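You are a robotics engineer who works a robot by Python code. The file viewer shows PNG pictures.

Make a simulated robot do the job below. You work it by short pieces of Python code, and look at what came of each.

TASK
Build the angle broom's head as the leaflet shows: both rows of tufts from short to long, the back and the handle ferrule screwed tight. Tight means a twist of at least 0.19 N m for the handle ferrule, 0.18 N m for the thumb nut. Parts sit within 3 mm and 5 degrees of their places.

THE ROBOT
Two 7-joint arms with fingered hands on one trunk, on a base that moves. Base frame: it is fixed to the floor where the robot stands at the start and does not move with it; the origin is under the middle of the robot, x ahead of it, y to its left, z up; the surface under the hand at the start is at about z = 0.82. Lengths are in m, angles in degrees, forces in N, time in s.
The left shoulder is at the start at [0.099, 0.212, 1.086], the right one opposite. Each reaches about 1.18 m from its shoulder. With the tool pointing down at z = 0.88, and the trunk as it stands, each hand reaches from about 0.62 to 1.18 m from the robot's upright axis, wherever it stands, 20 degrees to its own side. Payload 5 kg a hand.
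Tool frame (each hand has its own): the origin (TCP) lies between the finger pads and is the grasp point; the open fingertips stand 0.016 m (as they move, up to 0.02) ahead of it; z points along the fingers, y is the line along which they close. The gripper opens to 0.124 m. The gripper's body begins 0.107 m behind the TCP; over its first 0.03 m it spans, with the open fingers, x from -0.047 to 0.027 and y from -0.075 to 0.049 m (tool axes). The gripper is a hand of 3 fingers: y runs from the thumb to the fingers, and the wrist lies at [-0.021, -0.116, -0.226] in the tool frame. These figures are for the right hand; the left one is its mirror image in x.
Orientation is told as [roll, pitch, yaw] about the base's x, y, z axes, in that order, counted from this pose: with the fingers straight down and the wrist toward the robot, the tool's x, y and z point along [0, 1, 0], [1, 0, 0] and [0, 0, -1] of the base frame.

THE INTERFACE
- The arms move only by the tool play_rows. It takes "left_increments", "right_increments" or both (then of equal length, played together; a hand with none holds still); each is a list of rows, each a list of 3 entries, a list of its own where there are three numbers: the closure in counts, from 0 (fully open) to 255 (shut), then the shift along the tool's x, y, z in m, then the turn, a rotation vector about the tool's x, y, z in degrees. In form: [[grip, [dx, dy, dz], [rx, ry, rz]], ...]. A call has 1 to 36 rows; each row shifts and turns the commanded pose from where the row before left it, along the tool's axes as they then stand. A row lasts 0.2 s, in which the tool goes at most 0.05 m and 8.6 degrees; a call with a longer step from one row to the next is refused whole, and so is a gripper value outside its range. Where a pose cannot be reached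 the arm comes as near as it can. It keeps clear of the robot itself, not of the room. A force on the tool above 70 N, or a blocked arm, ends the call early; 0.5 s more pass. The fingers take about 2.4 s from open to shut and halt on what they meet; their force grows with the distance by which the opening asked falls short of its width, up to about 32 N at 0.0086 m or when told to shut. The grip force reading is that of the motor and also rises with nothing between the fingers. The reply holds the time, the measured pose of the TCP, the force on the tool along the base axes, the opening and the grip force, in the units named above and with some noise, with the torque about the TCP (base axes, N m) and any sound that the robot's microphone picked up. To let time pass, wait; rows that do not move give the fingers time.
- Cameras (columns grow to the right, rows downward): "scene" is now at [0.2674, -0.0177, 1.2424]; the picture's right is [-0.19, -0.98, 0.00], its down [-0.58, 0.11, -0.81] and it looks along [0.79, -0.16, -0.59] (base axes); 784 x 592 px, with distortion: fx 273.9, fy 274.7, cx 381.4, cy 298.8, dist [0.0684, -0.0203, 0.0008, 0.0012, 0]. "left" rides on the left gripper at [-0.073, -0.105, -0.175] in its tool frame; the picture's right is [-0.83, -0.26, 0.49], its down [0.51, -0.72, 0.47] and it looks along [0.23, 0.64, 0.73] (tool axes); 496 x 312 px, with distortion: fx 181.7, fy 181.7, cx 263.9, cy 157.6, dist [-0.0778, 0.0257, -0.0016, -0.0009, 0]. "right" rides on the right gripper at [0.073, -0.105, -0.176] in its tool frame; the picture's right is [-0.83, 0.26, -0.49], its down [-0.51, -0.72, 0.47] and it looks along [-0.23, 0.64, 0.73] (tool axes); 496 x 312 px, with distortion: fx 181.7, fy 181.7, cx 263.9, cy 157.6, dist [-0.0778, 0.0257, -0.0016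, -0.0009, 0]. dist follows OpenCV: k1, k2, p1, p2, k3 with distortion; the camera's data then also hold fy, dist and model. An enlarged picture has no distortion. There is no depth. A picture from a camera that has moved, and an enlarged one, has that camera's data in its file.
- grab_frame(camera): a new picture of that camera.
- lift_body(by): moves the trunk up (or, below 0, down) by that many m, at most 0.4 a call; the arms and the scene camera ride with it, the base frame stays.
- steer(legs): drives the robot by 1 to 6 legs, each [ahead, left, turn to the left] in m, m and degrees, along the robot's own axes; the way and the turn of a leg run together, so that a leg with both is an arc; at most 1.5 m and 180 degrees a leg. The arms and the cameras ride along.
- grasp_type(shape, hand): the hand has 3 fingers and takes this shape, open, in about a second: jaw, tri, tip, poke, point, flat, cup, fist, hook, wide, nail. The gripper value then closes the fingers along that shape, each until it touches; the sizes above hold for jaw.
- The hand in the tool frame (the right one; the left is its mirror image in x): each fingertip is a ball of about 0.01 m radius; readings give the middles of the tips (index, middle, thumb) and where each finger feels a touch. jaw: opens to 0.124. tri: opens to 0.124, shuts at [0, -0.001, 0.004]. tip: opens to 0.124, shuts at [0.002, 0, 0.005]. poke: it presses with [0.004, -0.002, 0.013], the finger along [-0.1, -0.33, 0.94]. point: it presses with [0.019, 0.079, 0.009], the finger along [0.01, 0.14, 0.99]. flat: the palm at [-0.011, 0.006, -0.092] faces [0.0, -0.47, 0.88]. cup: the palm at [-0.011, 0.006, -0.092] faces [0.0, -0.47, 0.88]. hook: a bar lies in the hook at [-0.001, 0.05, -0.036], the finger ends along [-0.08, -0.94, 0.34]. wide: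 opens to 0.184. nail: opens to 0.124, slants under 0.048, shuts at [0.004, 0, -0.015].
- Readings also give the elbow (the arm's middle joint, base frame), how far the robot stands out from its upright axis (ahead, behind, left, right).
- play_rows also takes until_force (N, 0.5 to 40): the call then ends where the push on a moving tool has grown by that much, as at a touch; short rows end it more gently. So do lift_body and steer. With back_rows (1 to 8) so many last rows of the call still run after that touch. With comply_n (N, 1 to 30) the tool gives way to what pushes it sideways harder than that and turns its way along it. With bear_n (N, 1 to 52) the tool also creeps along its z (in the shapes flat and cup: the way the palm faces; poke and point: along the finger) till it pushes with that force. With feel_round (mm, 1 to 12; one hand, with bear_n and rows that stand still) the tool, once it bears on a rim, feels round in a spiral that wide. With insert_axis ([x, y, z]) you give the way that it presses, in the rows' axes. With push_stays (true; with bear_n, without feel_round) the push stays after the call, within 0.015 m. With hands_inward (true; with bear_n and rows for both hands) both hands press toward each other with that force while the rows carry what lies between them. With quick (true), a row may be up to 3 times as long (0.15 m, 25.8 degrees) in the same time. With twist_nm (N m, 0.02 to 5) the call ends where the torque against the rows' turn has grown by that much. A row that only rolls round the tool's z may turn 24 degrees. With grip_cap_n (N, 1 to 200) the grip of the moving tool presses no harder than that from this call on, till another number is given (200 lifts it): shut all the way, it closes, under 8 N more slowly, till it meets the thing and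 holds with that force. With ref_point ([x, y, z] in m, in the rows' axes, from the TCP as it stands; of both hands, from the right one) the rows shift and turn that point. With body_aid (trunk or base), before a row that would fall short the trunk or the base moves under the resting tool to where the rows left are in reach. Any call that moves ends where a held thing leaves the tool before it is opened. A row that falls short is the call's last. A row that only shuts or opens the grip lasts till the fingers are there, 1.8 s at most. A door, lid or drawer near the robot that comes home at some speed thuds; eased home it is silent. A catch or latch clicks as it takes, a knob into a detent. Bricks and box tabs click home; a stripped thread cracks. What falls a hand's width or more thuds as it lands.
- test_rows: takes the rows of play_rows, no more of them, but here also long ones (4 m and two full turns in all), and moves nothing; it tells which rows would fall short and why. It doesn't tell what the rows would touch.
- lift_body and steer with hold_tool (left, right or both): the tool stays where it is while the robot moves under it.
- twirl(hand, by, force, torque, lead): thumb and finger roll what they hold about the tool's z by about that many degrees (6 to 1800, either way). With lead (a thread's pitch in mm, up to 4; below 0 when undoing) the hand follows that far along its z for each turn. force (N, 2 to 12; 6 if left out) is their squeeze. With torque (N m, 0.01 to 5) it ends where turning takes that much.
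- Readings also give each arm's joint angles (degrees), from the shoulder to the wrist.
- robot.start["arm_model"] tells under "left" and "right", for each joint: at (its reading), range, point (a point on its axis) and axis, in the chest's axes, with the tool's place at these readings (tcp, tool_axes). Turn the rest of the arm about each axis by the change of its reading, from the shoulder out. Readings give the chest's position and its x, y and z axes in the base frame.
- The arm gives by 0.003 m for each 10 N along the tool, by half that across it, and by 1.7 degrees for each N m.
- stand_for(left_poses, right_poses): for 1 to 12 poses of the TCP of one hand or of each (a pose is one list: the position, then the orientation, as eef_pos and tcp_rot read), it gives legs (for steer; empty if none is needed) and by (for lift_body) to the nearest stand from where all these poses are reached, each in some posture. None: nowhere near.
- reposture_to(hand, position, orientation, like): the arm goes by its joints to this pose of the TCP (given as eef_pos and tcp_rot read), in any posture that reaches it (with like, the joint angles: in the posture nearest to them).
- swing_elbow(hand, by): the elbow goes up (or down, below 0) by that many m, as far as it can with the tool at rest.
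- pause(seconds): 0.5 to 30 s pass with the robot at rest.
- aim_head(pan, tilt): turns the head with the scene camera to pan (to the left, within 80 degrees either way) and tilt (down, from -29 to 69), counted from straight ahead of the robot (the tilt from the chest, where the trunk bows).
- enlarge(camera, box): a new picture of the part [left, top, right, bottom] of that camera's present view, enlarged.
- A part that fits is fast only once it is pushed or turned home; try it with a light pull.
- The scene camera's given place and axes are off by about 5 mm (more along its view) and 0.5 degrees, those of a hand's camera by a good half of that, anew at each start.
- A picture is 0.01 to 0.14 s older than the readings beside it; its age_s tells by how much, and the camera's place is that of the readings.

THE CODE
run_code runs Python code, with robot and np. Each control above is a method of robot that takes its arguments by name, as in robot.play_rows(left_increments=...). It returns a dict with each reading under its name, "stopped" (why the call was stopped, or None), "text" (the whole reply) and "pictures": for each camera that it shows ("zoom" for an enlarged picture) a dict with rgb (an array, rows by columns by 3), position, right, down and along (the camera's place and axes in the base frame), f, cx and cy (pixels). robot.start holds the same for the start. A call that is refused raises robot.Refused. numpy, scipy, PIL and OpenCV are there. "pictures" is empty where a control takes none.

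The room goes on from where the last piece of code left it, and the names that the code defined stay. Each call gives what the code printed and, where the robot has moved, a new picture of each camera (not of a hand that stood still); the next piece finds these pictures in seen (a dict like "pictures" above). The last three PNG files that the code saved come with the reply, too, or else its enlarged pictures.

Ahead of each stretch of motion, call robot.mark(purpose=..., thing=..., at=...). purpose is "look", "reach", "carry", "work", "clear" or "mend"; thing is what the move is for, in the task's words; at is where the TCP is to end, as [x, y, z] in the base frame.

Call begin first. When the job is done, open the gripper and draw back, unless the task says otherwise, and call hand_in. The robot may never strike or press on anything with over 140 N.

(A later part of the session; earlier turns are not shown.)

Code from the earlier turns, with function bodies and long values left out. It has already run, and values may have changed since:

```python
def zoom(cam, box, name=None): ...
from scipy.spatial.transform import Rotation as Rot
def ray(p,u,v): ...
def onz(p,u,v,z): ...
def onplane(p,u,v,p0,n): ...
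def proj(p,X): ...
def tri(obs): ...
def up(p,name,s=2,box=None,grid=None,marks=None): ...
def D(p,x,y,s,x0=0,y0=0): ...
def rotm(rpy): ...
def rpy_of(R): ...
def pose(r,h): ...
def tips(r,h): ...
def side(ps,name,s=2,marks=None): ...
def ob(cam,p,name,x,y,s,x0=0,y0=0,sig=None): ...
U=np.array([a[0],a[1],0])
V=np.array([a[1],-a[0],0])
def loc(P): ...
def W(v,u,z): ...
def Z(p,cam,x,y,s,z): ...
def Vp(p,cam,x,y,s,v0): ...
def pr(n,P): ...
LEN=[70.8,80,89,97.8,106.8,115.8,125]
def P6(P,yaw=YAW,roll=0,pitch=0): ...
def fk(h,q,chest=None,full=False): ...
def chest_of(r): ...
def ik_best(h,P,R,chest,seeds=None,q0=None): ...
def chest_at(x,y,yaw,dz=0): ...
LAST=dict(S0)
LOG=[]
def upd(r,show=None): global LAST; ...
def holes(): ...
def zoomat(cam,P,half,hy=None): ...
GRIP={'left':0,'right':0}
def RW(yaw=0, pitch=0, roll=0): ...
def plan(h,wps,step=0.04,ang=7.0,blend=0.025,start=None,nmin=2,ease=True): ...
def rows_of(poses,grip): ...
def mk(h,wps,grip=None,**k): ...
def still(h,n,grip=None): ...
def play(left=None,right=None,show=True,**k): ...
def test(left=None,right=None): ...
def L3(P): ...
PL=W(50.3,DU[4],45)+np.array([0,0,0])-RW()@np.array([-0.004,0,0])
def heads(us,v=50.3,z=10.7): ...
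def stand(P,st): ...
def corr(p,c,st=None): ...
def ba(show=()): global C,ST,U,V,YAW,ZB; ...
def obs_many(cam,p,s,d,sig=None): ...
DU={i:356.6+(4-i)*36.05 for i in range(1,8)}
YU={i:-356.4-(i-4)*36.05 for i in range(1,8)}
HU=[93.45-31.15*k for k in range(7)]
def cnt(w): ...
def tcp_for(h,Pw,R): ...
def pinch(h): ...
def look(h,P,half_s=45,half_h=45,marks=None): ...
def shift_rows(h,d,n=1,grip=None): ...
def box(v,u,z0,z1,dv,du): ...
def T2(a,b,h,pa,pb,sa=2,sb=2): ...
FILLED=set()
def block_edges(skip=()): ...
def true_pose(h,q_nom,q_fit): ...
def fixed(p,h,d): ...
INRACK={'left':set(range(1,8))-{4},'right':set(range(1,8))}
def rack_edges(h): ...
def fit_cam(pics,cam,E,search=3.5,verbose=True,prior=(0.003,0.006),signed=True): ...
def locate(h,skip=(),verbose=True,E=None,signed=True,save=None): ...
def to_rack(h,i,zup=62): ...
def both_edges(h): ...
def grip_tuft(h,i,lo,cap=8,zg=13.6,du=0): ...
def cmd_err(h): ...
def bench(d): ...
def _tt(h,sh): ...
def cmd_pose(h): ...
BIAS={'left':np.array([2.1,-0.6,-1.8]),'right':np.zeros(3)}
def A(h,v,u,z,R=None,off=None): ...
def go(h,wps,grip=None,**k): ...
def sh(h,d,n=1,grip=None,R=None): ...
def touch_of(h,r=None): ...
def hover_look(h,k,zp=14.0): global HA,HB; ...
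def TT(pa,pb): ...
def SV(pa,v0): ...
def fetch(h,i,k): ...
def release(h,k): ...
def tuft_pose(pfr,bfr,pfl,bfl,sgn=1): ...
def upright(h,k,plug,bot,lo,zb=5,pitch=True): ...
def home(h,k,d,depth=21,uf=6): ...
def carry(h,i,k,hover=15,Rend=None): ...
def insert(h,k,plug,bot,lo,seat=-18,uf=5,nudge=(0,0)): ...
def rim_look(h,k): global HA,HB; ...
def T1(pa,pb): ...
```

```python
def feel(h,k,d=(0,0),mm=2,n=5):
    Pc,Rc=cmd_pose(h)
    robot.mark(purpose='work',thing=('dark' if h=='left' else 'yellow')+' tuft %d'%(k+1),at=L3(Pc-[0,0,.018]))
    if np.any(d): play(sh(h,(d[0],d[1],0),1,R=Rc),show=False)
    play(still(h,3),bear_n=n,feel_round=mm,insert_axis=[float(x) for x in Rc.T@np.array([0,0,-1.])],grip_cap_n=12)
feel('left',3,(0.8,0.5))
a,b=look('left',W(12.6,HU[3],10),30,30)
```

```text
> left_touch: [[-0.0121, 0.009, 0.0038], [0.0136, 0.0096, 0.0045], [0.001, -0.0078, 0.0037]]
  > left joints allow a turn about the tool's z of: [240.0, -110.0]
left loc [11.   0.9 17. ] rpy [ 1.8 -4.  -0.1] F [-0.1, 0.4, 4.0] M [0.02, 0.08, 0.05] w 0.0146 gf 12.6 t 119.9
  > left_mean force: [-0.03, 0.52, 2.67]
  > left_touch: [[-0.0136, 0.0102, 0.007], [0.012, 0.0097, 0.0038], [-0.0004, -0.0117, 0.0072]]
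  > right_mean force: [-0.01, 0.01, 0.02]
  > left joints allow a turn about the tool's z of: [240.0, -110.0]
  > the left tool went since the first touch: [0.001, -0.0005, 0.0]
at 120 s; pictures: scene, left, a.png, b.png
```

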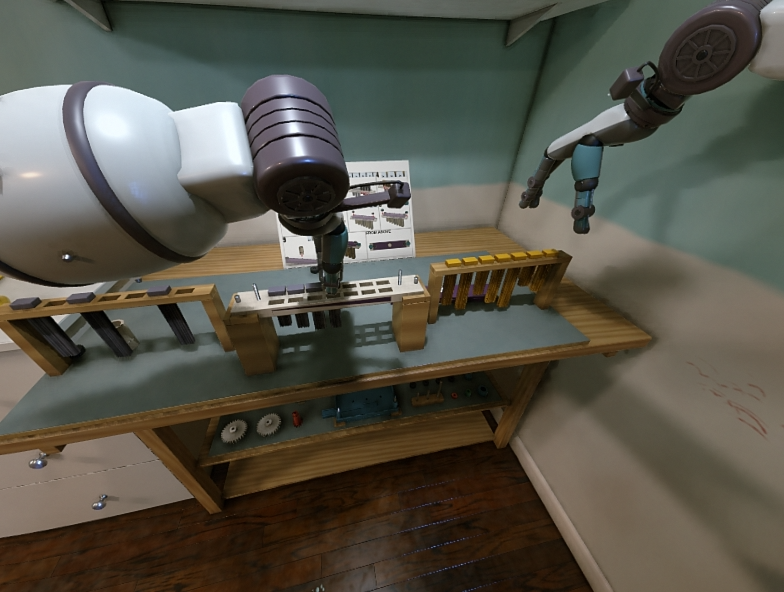

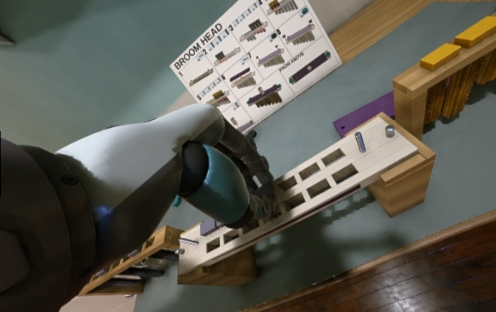

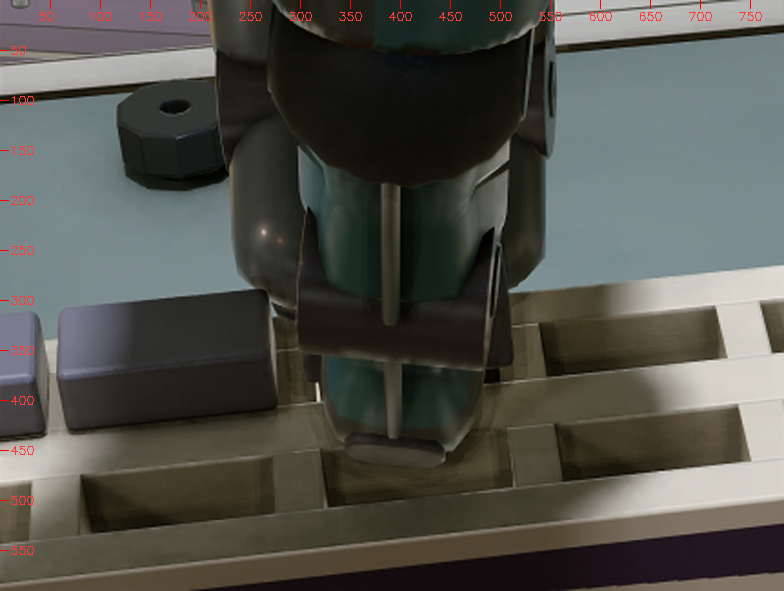

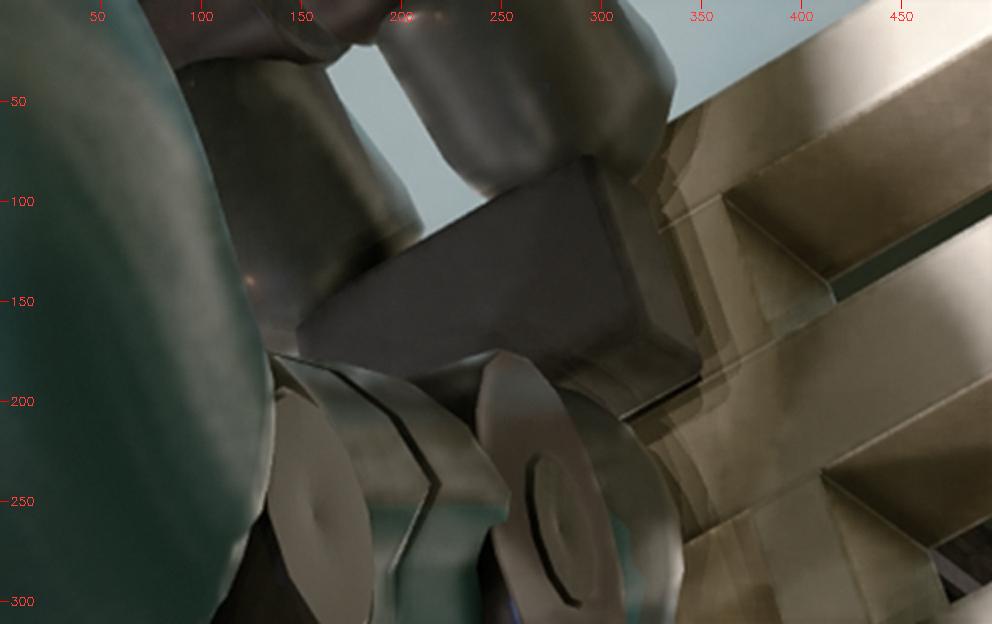

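```python
BIAS['left']=np.array([2.0,-0.5,-1.7])
NAME={'left':'dark','right':'yellow'}
def release(h,k):
    FILLED.add(('F' if h=='left' else 'N',k))
    robot.mark(purpose='clear',thing=NAME[h]+' tuft %d'%(k+1),at=L3(pose(LAST,h)[0]))
    r=robot.play_rows(**{h+'_increments':[[cnt(25),[0,0,-0.001],[0,0,0]]]+still(h,2,cnt(25))}); upd(r); GRIP[h]=cnt(25)
ZT=14.6
def fetch(h,i,k,close=True):
    us=DU if h=='left' else YU; vc=50.4 if h=='left' else 49.9; z0=[0,0,0]
    Pc,Rc=cmd_pose(h); P1=Pc.copy(); P1[2]=max(Pc[2],A(h,0,0,66,off=z0)[2])
    robot.mark(purpose='reach',thing=NAME[h]+' tuft %d'%(k+1),at=L3(A(h,vc,us[i],ZT,off=z0)))
    pl=plan(h,[(P1,Rc),(A(h,vc,us[i],66,off=z0),RW()),(A(h,vc,us[i],31,off=z0),None)],start=(Pc,Rc),step=0.035,blend=0.018)
    play(rows_of(pl,cnt(24))+still(h,1,cnt(24)),show=False)
    lo=locate(h,E=both_edges(h),signed=False)
    e=bench(lo['err']); e=np.array([0.5*e[0]+0.5*BIAS[h][0],0.6*e[1]+0.4*BIAS[h][1],BIAS[h][2]])
    T=W(*(np.array([vc,us[i],ZT])-e)); Pc,Rc=cmd_pose(h); print('step',np.round(bench(T-Pc),1))
    assert np.abs(bench(T-Pc)[:2]).max()<4
    play(rows_of(plan(h,[(T+[0,0,.011],RW()),(T,None)],start=(Pc,Rc),step=0.0049,blend=0.003,ease=False),cnt(24)),until_force=4)
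    if close:
        r=play(still(h,1,255),grip_cap_n=10); print(LAST[h+'_fingertips'])
_play=play
def play(left=None,right=None,show=True,**k):
    n=max(len(left or []),len(right or [])); a={}
    for h,rw in (('left',left),('right',right)):
        if rw: a[h+'_increments']=rw+[[rw[-1][0],[0,0,0],[0,0,0]]]*(n-len(rw))
    r=robot.play_rows(**a,**k); hs=[h for h,rw in (('left',left),('right',right)) if rw]
    for h,rw in (('left',left),('right',right)):
        if rw: GRIP[h]=rw[-1][0]
    upd(r,hs if show else None)
    for line in r['text'].split('\n'):
        if not line.startswith(('t:','left_eef','right_eef','left_tcp','right_tcp','left_wrist','right_wrist','left_moment','right_moment','left_grip_w','right_grip_w','left_finger_force','right_finger_force','left_shape','right_shape','left_fingertips','right_fingertips','left_joint','right_joint','left_elbow','right_elbow','trunk travel','robot x','stands out','chest ','head pan','left joints allow','right joints allow','stopped in'))\
           and not any(line.startswith(o+'_mean') for o in ('left','right') if o not in hs): print('  >',line)
    return r
release('left',3)
fetch('left',1,4)
a,b=look('left',W(50,DU[1],10),30,30)
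```

```text
fit left n 170 med 0.25 [ 0.4 -0.9  3.4] [-0.08  0.42 -0.09]
true TCP [ 50.6 463.7  27.2] [-0.5  0.3 -0. ] pinch [ 49.8 456.9  23. ] err [ 2.  -1.3 -3.2]
step [  0.    0.2 -16.5]
left loc [ 48.5 464.5  17.3] rpy [-0.2 -0.1  0.1] F [0.2, 0.3, 2.3] M [0.04, -0.05, -0.02] w 0.0248 gf 0.0 t 126.6
  > left_touch: [-, [0.0176, 0.0179, 0.016], -]
left loc [ 48.8 464.9  17.6] rpy [ 0.   0.  -0.1] F [1.8, -1.2, 2.1] M [-0.03, -0.08, 0.01] w 0.0153 gf 10.2 t 127.7
  > left_mean force: [1.69, 0.2, 2.73]
  > left_touch: [[-0.012, 0.0119, 0.0094], [0.0119, 0.0087, 0.0052], [0.0002, -0.0081, 0.0063]]
[[-0.0112, 0.0162, 0.005], [0.0124, 0.0156, 0.0046], [0.0005, -0.0171, 0.0028]]
at 128 s; pictures: scene, left, a.png, b.png
```

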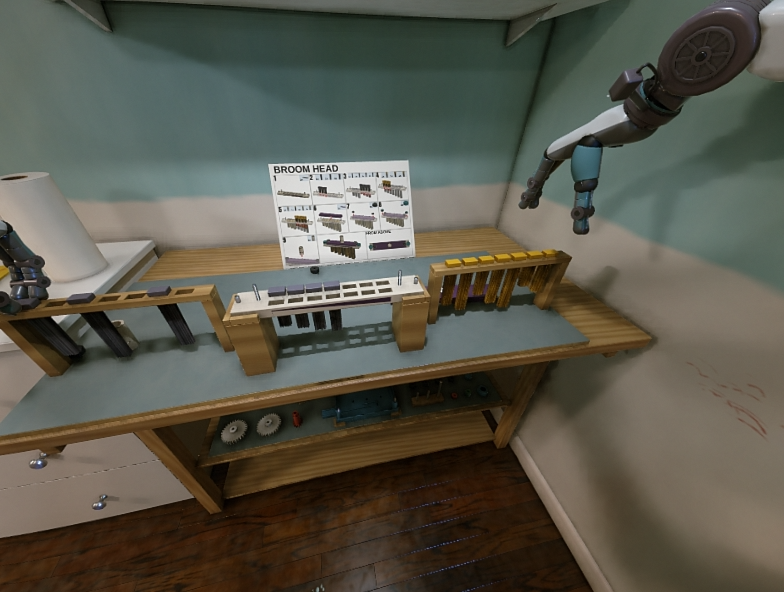

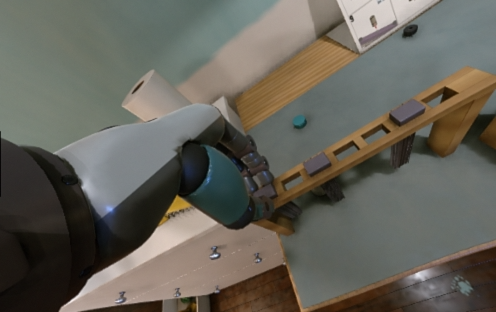

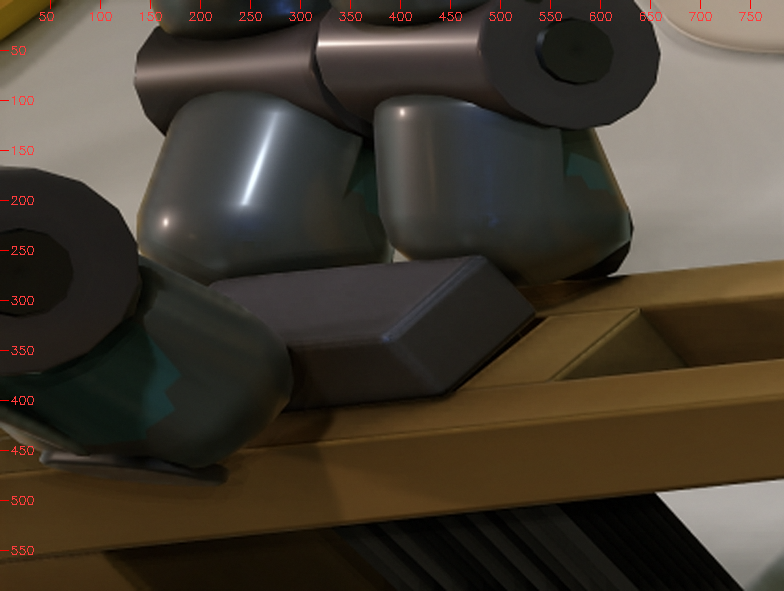

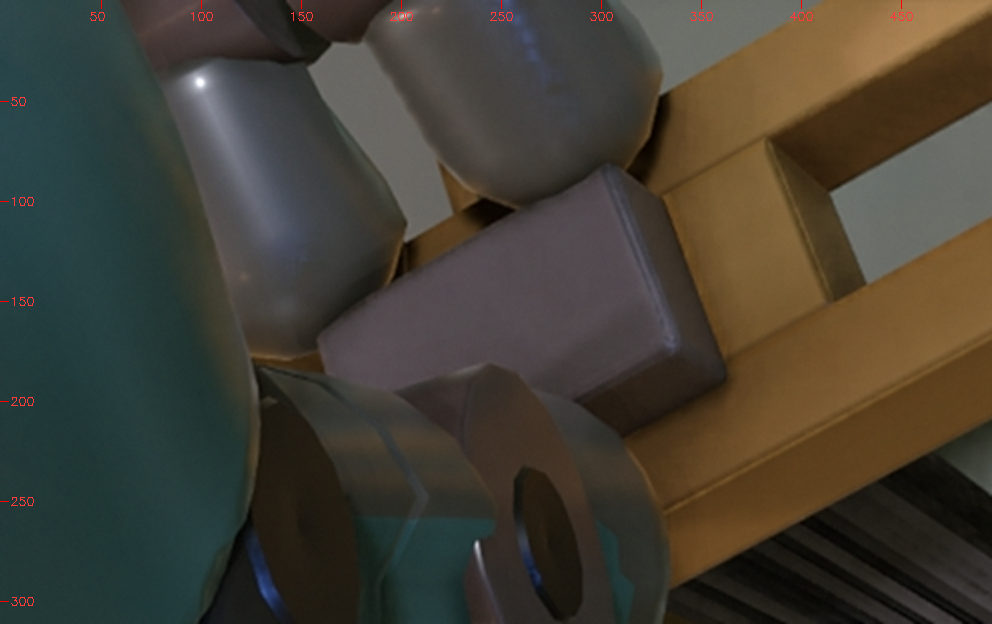

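```python
robot.mark(purpose='carry',thing='dark tuft 5',at=L3(A('left',12.55,HU[4],10)))
play(sh('left',(0.8,0,3),1)+sh('left',(0,0,32),3))
print(LAST['left_fingertips'])
t=LOG[-1].get('left_touch')
if t and all(x is not None for x in t) and LAST['left_grip_width']>0.013:
    carry('left',1,4)
    lo=hover_look('left',4,12)
```

```text
left loc [ 48.  465.   34.9] rpy [ 0.   0.1 -0.1] F [-0.4, 0.7, -0.3] M [0.04, 0.0, 0.0] w 0.0088 gf 10.0 t 129.0
STOPPED: stopped in row 4 (left hand): the held thing left the tool; the commanded pose is now the measured one
[[-0.0123, 0.0087, 0.004], [0.013, 0.0098, 0.0033], [-0.0021, -0.0075, 0.0007]]
at 129 s; pictures: scene, left
```

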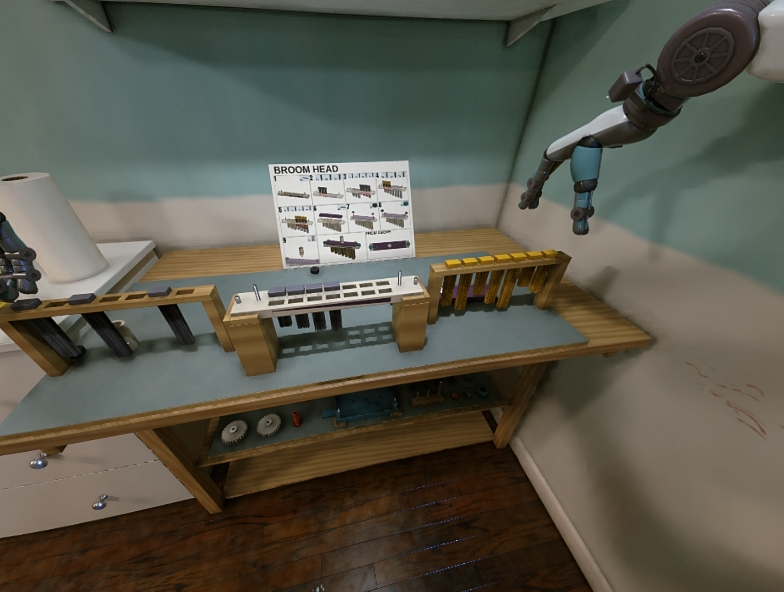

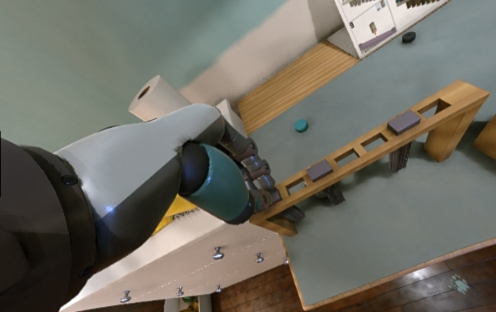

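```python
robot.mark(purpose='mend',thing='dark tuft 5',at=L3(W(48.6,DU[1]+4.3,-3)))
upd(robot.grasp_type(shape='nail',hand='left')); GRIP['left']=0
def nail_down(h,i,z0=None):
    us=DU if h=='left' else YU; s=1 if h=='left' else -1
    T=W(VC[h],us[i]+s*3.8-BIAS[h][1],2.0+ZR[h])
    play(go(h,[(T+[0,0,.014],RW()),(T,None)],grip=cnt(21),step=0.008,blend=0.004),show=False)
    play(sh(h,(0,0,-9),6),until_force=2.0)
    print(LAST[h+'_fingertips'])
def nail_close(h,cap=6):
    play(still(h,3,255),bear_n=3,grip_cap_n=cap); print(LAST[h+'_fingertips'])
VC={'left':48.7,'right':49.9}; ZR={'left':0,'right':0}
play(go('left',[(W(48.7,DU[1]+4.3,28),RW())],grip=cnt(21),step=0.001,ease=False,nmin=9),show=False)
nail_down('left',1)
a,b=look('left',W(50,DU[1],10),30,30)
```

```text
left loc [ 50.  468.9  -3. ] rpy [ 0.   0.1 -0.1] F [0.6, 0.5, 0.8] M [0.04, -0.01, -0.02] w 0.0213 gf 0.0 t 139.5
STOPPED: stopped in row 6 (left hand): the force on the tool changed by as much as was asked; the commanded pose now lies on the row's line, as far along as the tool got
  > left_touch: [[-0.01, 0.0146, -0.0052], -, -]
[[-0.0052, 0.0216, -0.0144], [0.0138, -0.0054, -0.0573], [-0.0033, -0.0216, -0.0166]]
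at 140 s; pictures: scene, left, a.png, b.png
```

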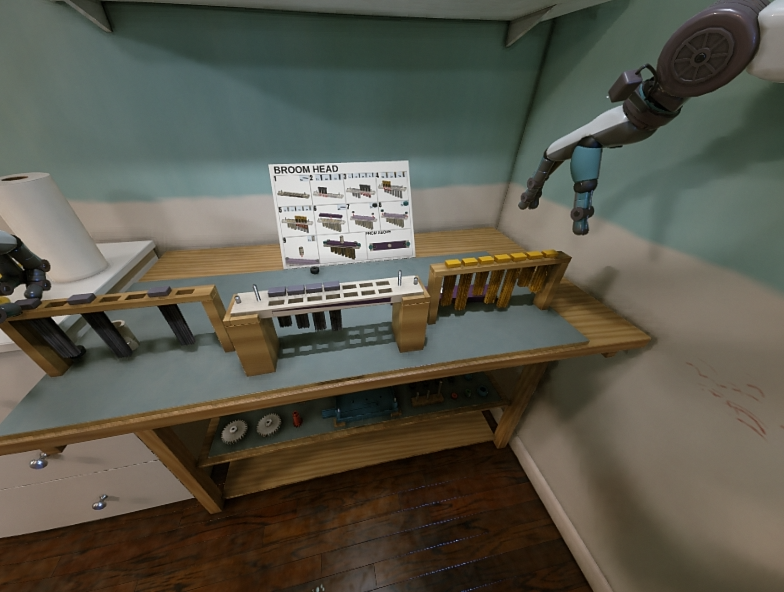

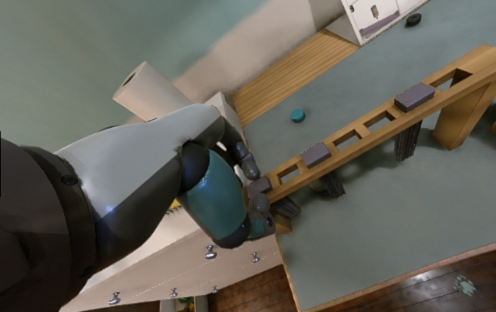

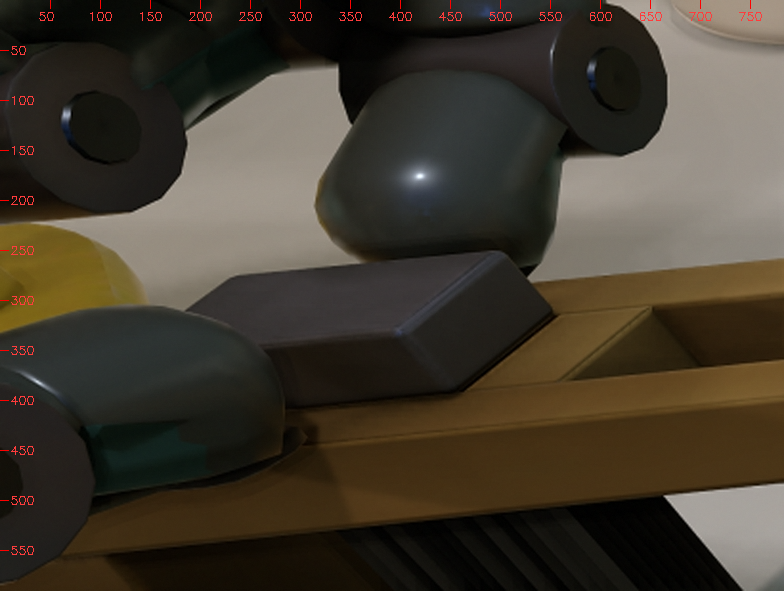

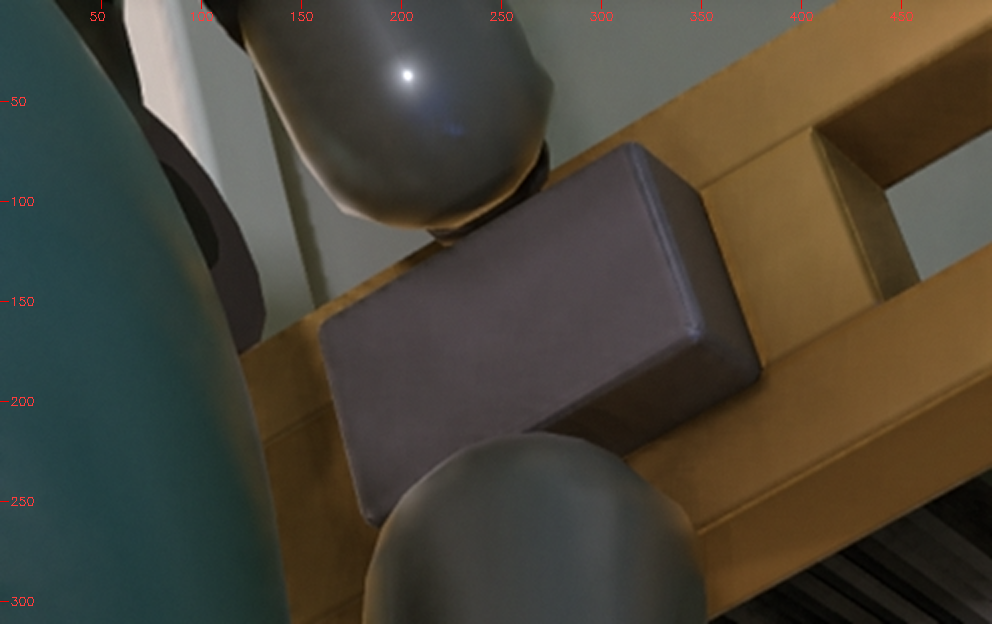

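```python
nail_close('left')
def lift_in_slot(h):
    Fv=np.array(LOG[-1].get(h+'_mean force',LAST[h+'_wrist_force'])); dv=np.clip(Fv@V*0.3,-1.5,1.5); du=np.clip(Fv@U*0.3,-1.5,1.5)
    play(sh(h,(dv,du,3),1)+sh(h,(0,0,4),1)+sh(h,(0,0,24),3)); print(LAST[h+'_fingertips'])
robot.mark(purpose='carry',thing='dark tuft 5',at=L3(A('left',12.55,HU[4],10)))
lift_in_slot('left')
a,b=look('left',W(50,DU[1],20),40,30)
```

```text
left loc [ 50.  469.7  -4.7] rpy [ 0.   0.  -0.1] F [0.6, 1.3, 4.2] M [-0.04, -0.02, -0.02] w 0.0139 gf 5.8 t 141.5
  > left_mean force: [0.15, 0.22, 2.95]
  > left_touch: [[-0.0061, 0.0082, -0.0098], -, [-0.0032, -0.0086, -0.0158]]
[[-0.0051, 0.0165, -0.014], [0.0129, -0.0029, -0.0717], [-0.0034, -0.0183, -0.0169]]
left loc [ 50.1 471.4  25.6] rpy [ 0.   0.1 -0.1] F [0.8, 0.4, 0.7] M [0.0, -0.03, 0.02] w 0.0137 gf 6.4 t 143.0
  > left_touch: [[-0.0055, 0.0081, -0.0145], -, [-0.0034, -0.0086, -0.0148]]
[[-0.0051, 0.0165, -0.014], [0.0123, -0.0029, -0.0719], [-0.0034, -0.0183, -0.0169]]
at 143 s; pictures: scene, left, a.png, b.png
```

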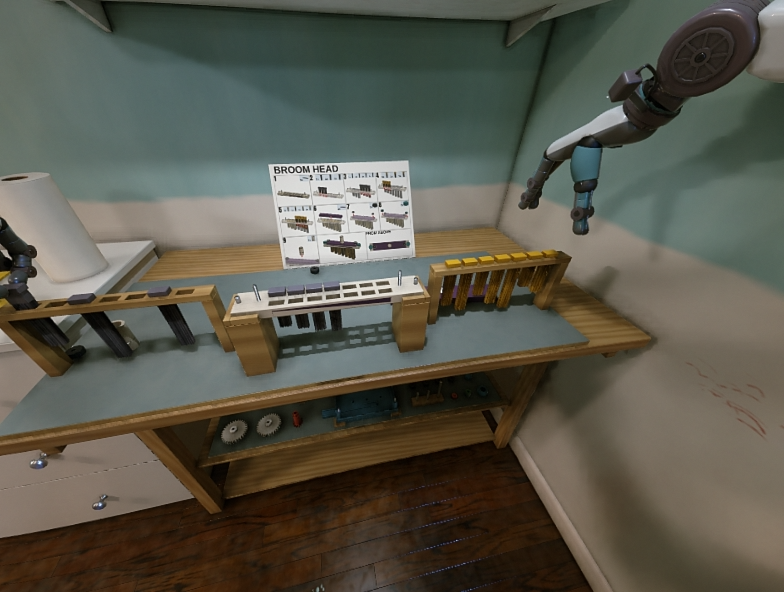

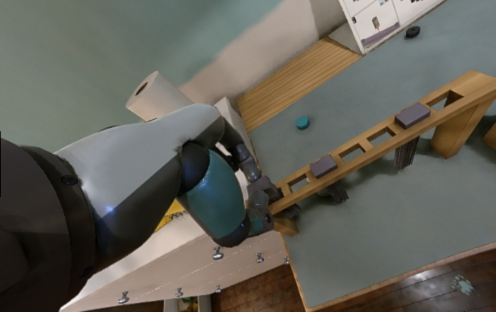

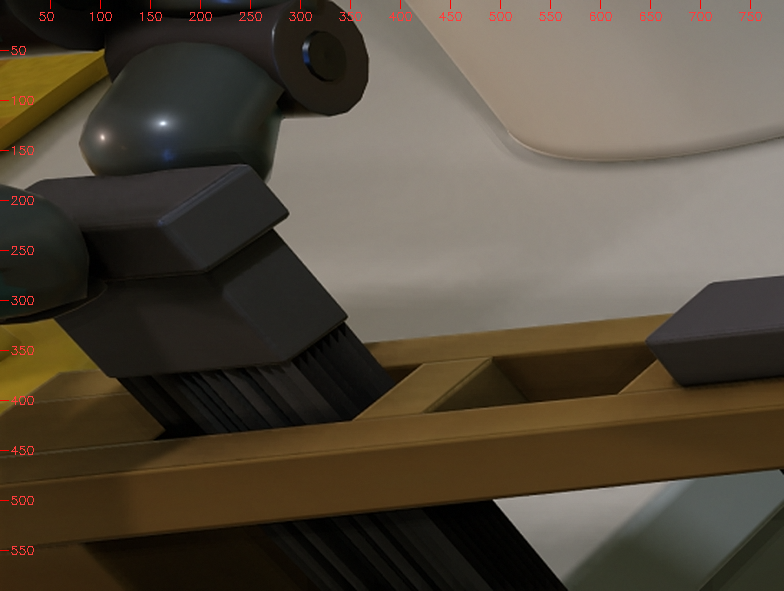

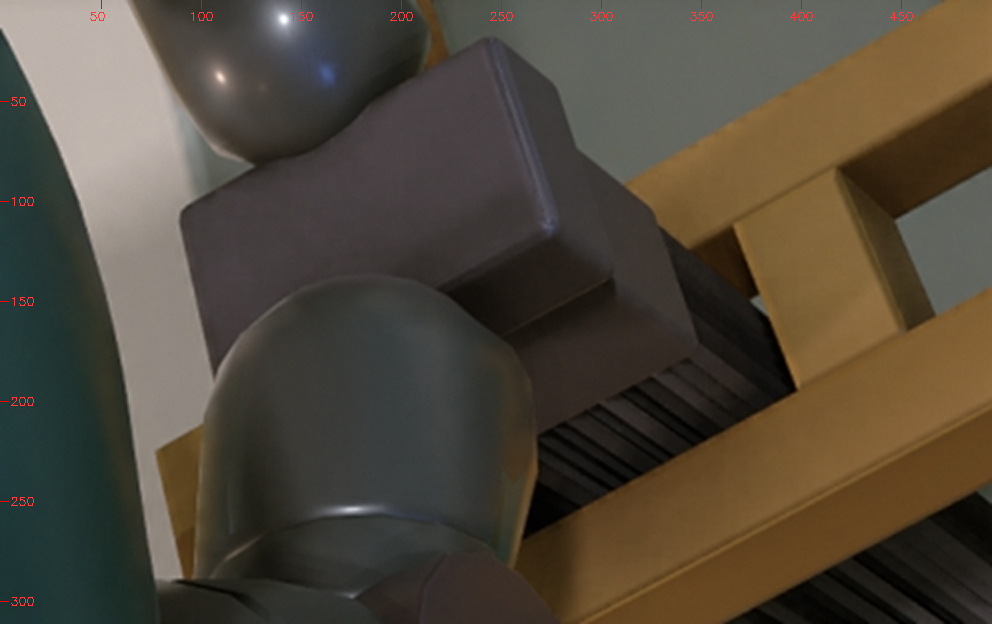

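```python
def carry(h,i,k,hover=14,Rend=None):
    vh=12.55 if h=='left' else -12.55; s=1 if h=='left' else -1
    Pc,Rc=cmd_pose(h); off=np.array([-0.0042*s,-0.0002,-0.0165]); zt=10.5+LEN[k]; Rend=RW() if Rend is None else Rend
    P1=Pc.copy(); P1[2]=A(h,0,0,zt+54,off=off)[2]
    P2=A(h,vh,HU[k],zt+54,Rend,off=off); P3=A(h,vh,HU[k],zt+hover,Rend,off=off)
    robot.mark(purpose='carry',thing=NAME[h]+' tuft %d'%(k+1),at=L3(A(h,vh,HU[k],10.5,off=off)))
    INRACK[h].discard(i)
    Pm=Pc.copy(); Pm[2]=A(h,0,0,zt+32,off=off)[2]
    up1=plan(h,[(Pm,Rc)],start=(Pc,Rc),step=0.026)
    rest=plan(h,[(P1,Rc),(P2,Rend),(P3,None)],start=up1[-1],step=0.03,blend=[0.02,0.018])
    play(rows_of(up1+rest[1:],GRIP[h])+still(h,1))
carry('left',1,4)
lo=hover_look('left',4,9.5)
```

```text
left loc [  9.8 -26.5 117.8] rpy [ 0.   0.1 -0.1] F [-0.5, -0.8, -0.5] M [0.04, -0.01, -0.02] w 0.0136 gf 6.0 t 148.7
  > left_touch: [[-0.0036, 0.0081, -0.0127], -, [-0.003, -0.0088, -0.015]]
fit left n 258 med 0.24 [-0.1 -5.2  2.7] [-0.81  0.46  0.24]
true TCP [ 12.3 -28.3 116.6] [ 0.   1.1 -0.1] pinch [ 11.  -33.3 132.7] err [ 2.5 -1.8 -1.2]
cmd-meas [ 1.2  0.5 -2.1] bottom z 16.4
at 149 s; pictures: scene, left, a.png, b.png
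```

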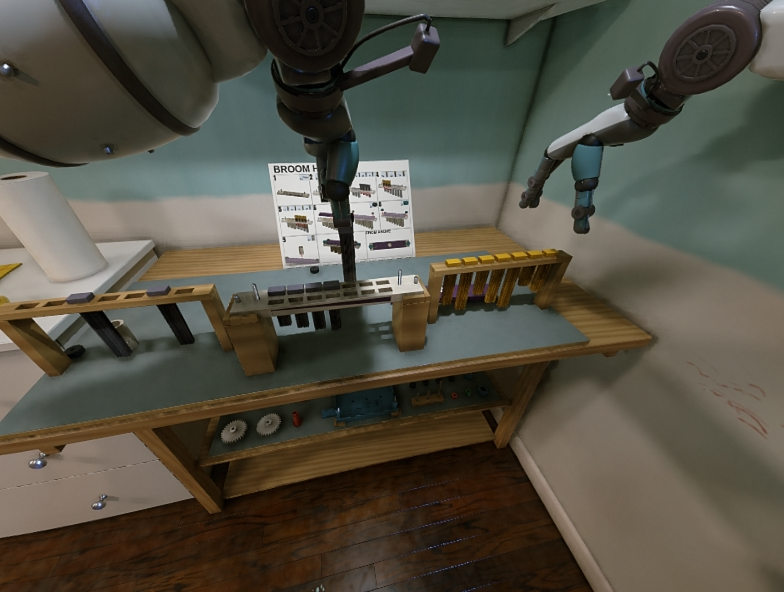

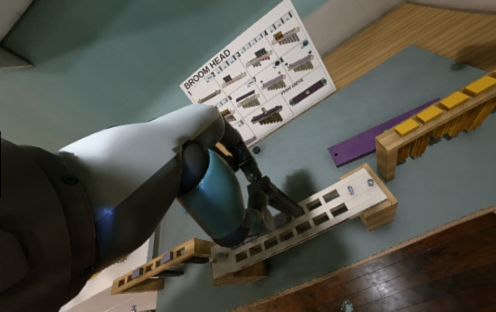

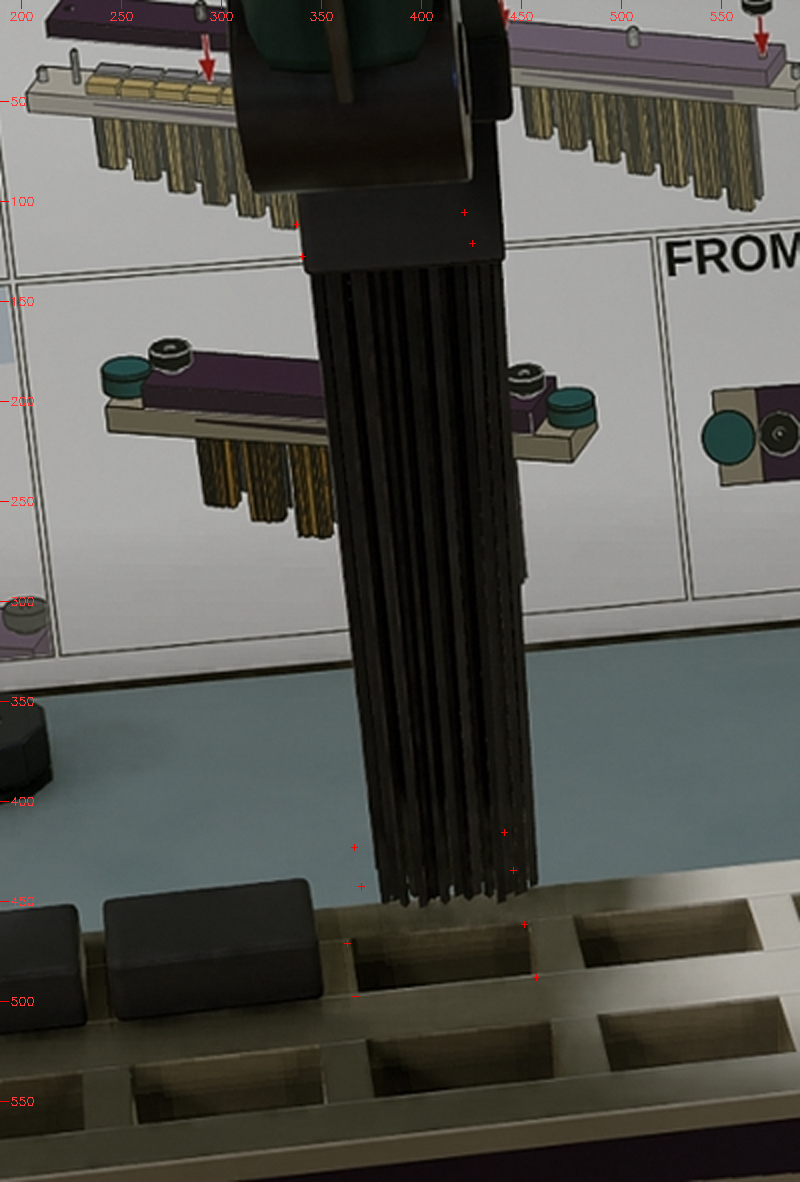

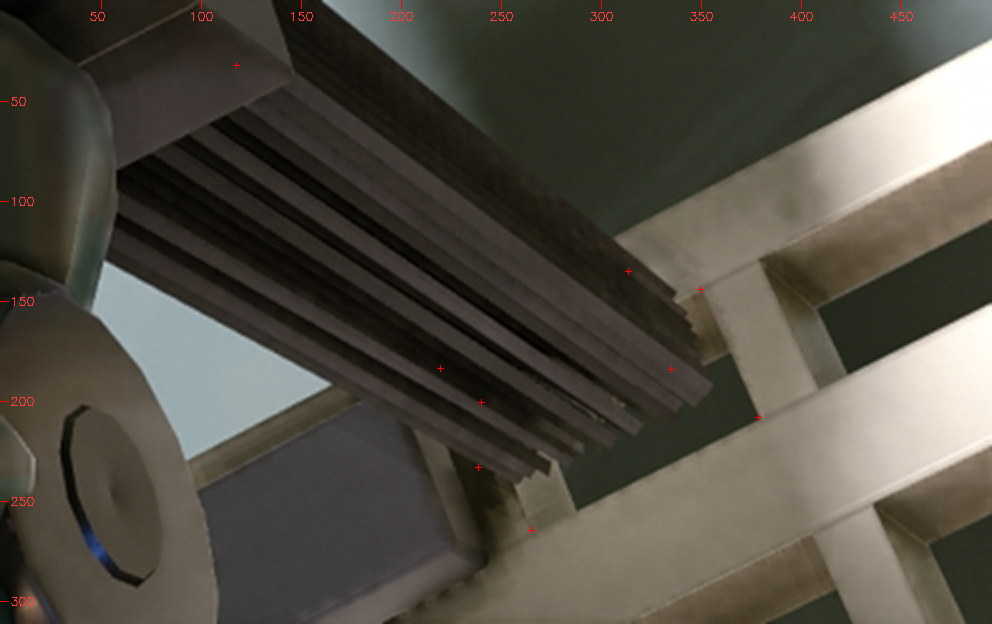

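```python
plug,bot=tuft_pose(((505,259),(296,75)),((538,888),(712,390)),(307,273),(383,903))
def lower(h,k,plug,bot,lo,stop=3.0,nudge=(0,0)):
    global PL
    vh=12.55 if h=='left' else -12.55
    Pc,Rc=cmd_pose(h); Pm,Rm=pose(LAST,h); e=lo['err']
    B=W(*bot)-e; G=W(*plug)-e; ax=(B-G); Ln=np.linalg.norm(ax); ax/=Ln
    c=np.cross(ax,[0,0,-1.]); rv=c/np.linalg.norm(c)*np.arcsin(np.linalg.norm(c))
    dR=Rot.from_rotvec(rv).as_matrix(); L=Ln*1e3
    def at(zb,dv=0,du=0): return W(vh+dv,HU[k]+du,zb)-e+dR@(Pm-B),dR@Rm
    robot.mark(purpose='carry',thing=NAME[h]+' tuft %d'%(k+1),at=L3(at(-L-18)[0]))
    a=plan(h,[at(bot[2]-3),at(3),at(-9)],start=(Pc,Rc),step=0.0049,ang=2.5,blend=0.002,ease=False)
    r=play(rows_of(a,GRIP[h]),until_force=2.5,show=False)
    if r['stopped']: return False
    b=plan(h,[at(-L+stop,*nudge)],start=a[-1],step=0.011,blend=0)
    play(rows_of(b,GRIP[h])+still(h,1))
    print('cmd-meas',np.round(bench(cmd_err(h)),1)); return True
ok=lower('left',4,plug,bot,lo,stop=4)
lo=rim_look('left',4)
```

```text
plug [ 11.4 -33.1 103.9] bot [  9.3  -33.85  15.25] err 0.2 0.6 roll -0.5 pitch -1.4 w 23.6 20.5
  > left_touch: [[-0.0038, 0.0077, -0.0128], -, [-0.0029, -0.0093, -0.015]]
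left loc [ 10.7 -24.5  17.6] rpy [ 0.4 -1.3 -0. ] F [0.0, -0.3, 0.8] M [0.0, -0.01, 0.0] w 0.0133 gf 6.0 t 152.2
  > left_touch: [[-0.0029, 0.0082, -0.0124], -, [-0.003, -0.0094, -0.015]]
cmd-meas [-0.1 -0.   0.5]
at 152 s; pictures: scene, left, a.png, b.png
```

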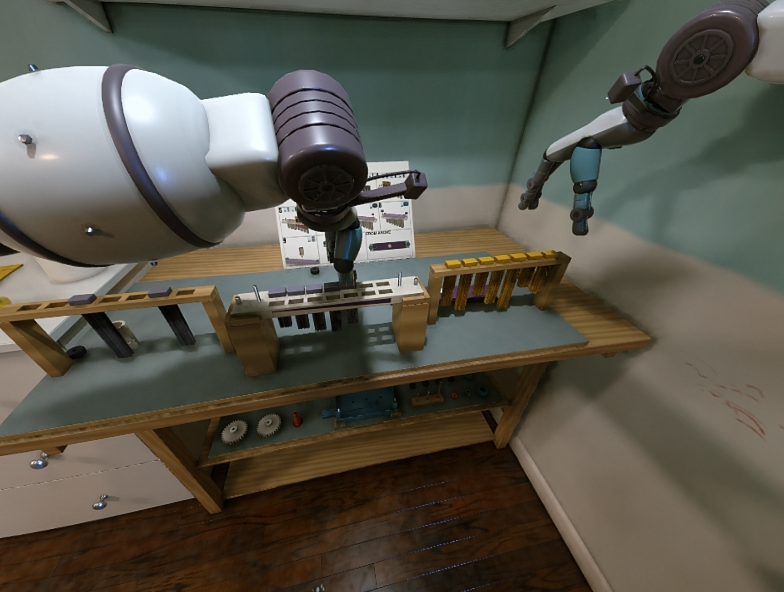

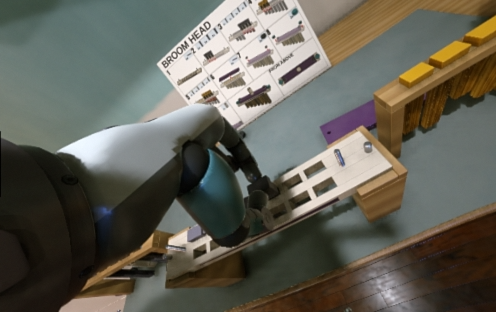

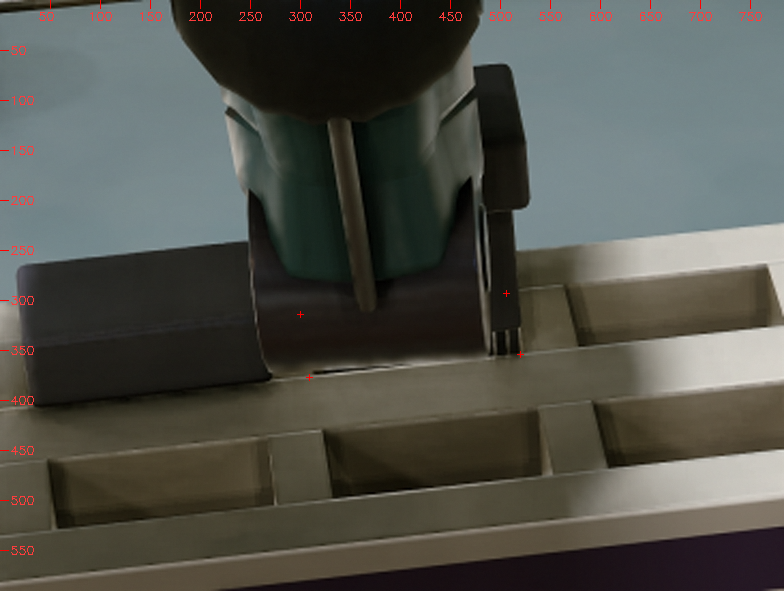

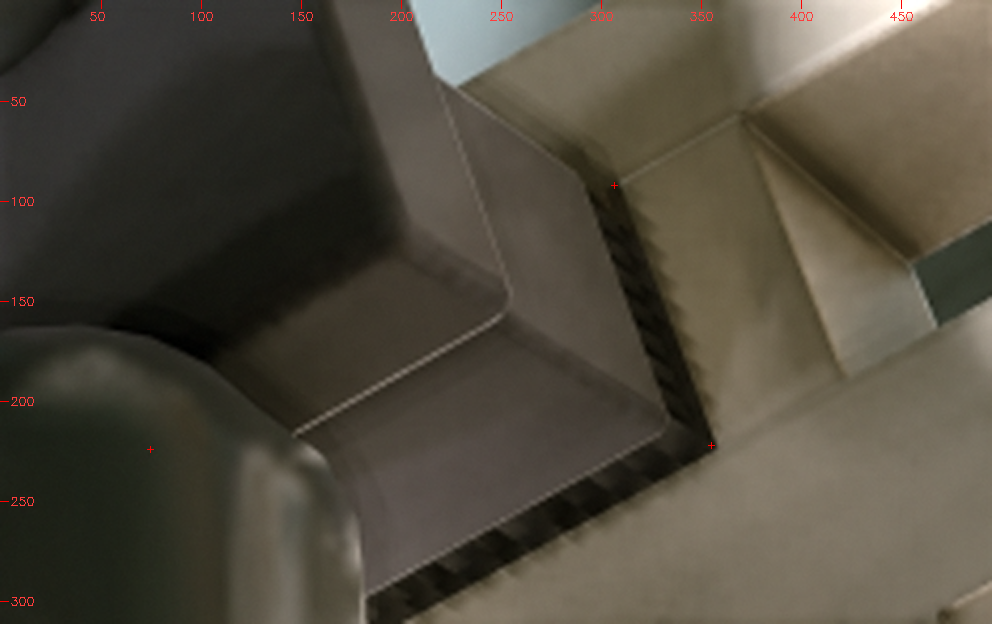

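```python
def rim_off(h,pp,hp):
    s=1 if h=='left' else -1
    a,e1=T1(*pp); b,e2=T1(*hp); d=a-b-np.array([0.45,0.5*s,0]); print('plug offset',np.round(d,1),e1,e2); return d
def seat(h,k,d,uf=3.5,depth=19.5):
    Pc,Rc=cmd_pose(h); ce=bench(cmd_err(h)); c=-d[:2]-0.5*ce[:2]; print('corr',np.round(c,1),'cmd-meas',np.round(ce,1))
    robot.mark(purpose='work',thing=NAME[h]+' tuft %d'%(k+1),at=L3(Pc-[0,0,.021]))
    n=3; dz=d[2]+ce[2]
    play(sh(h,(c[0],c[1],0),1,R=Rc)+sh(h,(0,0,-(dz+2.5)),max(3,int(dz+2.5)//2+1),R=Rc)+sh(h,(0,0,-(depth-2.5)),5,R=Rc),until_force=uf)
d=rim_off('left',((521,329),(669,425)),((522,354),(717,447)))
seat('left',4,d)
a,b=look('left',W(12.6,HU[4],10),30,30)
```

```text
plug offset [-0.9 -0.3  3.9] 0.4 0.0
corr [0.9 0.3] cmd-meas [-0.1 -0.   0.5]
left loc [ 11.6 -24.   14. ] rpy [ 0.4 -1.3 -0. ] F [0.8, -0.3, 0.1] M [0.01, -0.03, 0.03] w 0.0135 gf 6.1 t 154.1
STOPPED: stopped in row 7 (left hand): the force on the tool changed by as much as was asked; the commanded pose now lies on the row's line, as far along as the tool got
  > left_touch: [[-0.0041, 0.008, -0.0124], -, [-0.003, -0.0087, -0.0158]]
at 154 s; pictures: scene, left, a.png, b.png
```

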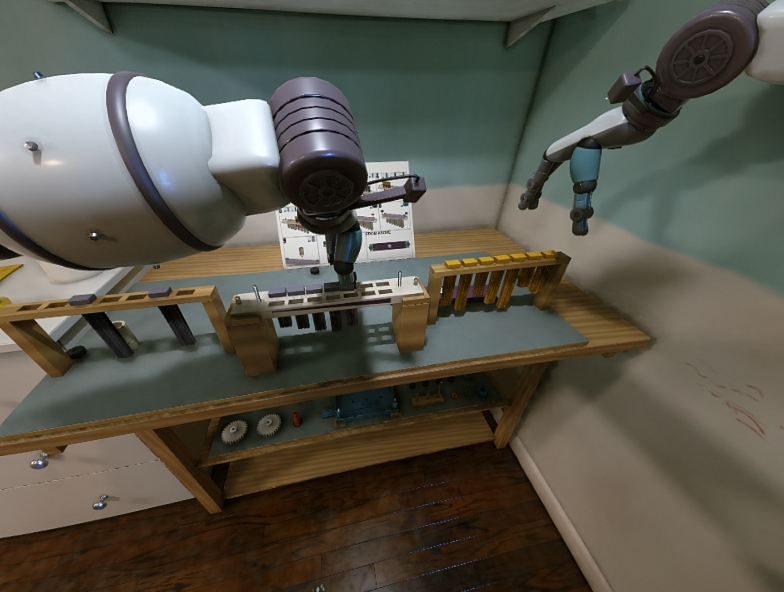

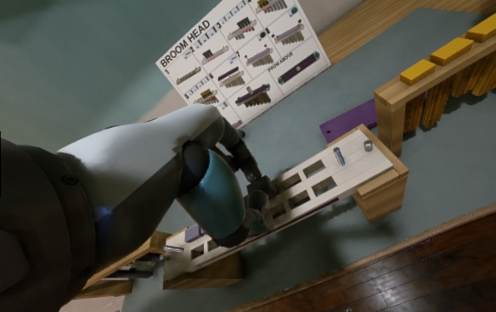

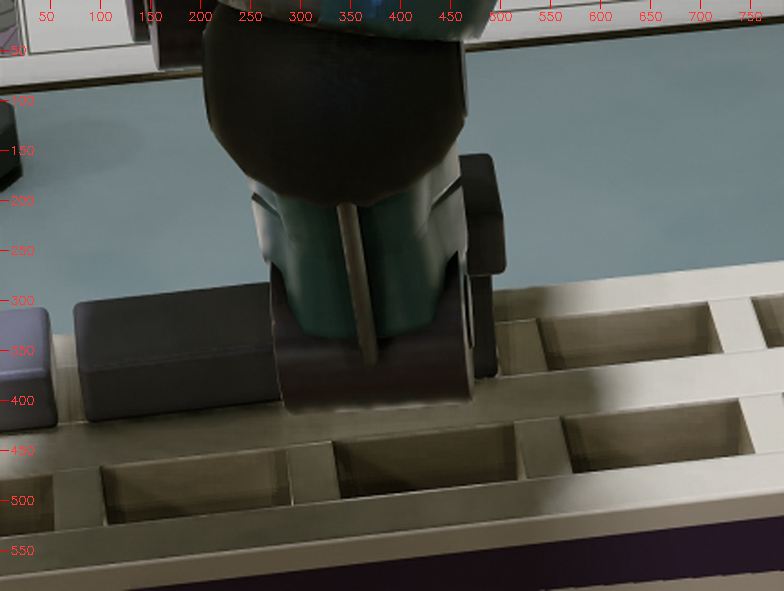

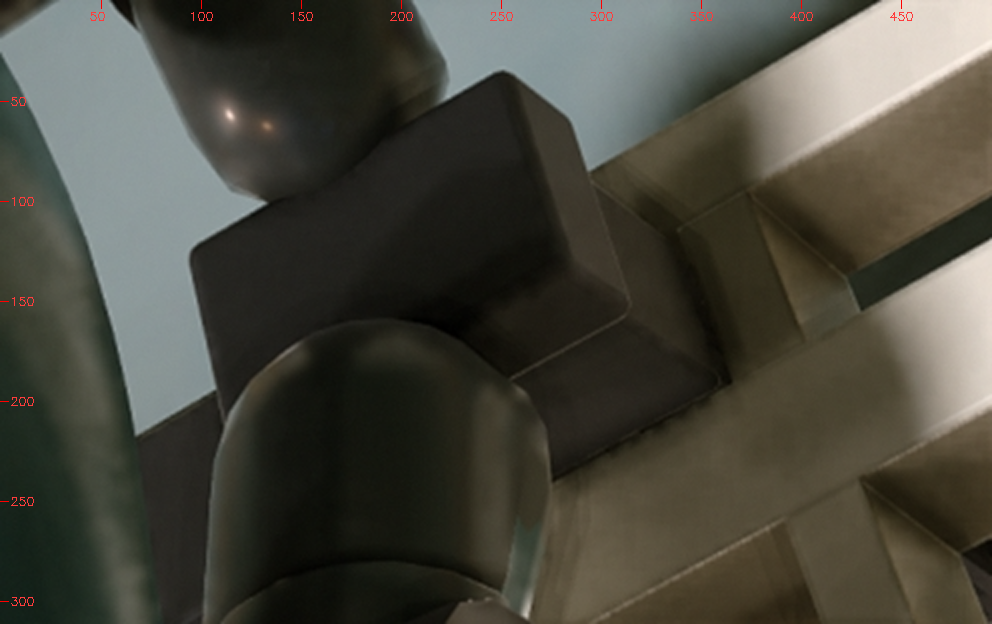

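```python
lo=rim_look('left',4); print(bench(cmd_err('left')))
```

```text
[ 0.3789 -0.3753 -0.2495]
at 154 s; pictures: scene, a.png, b.png
```

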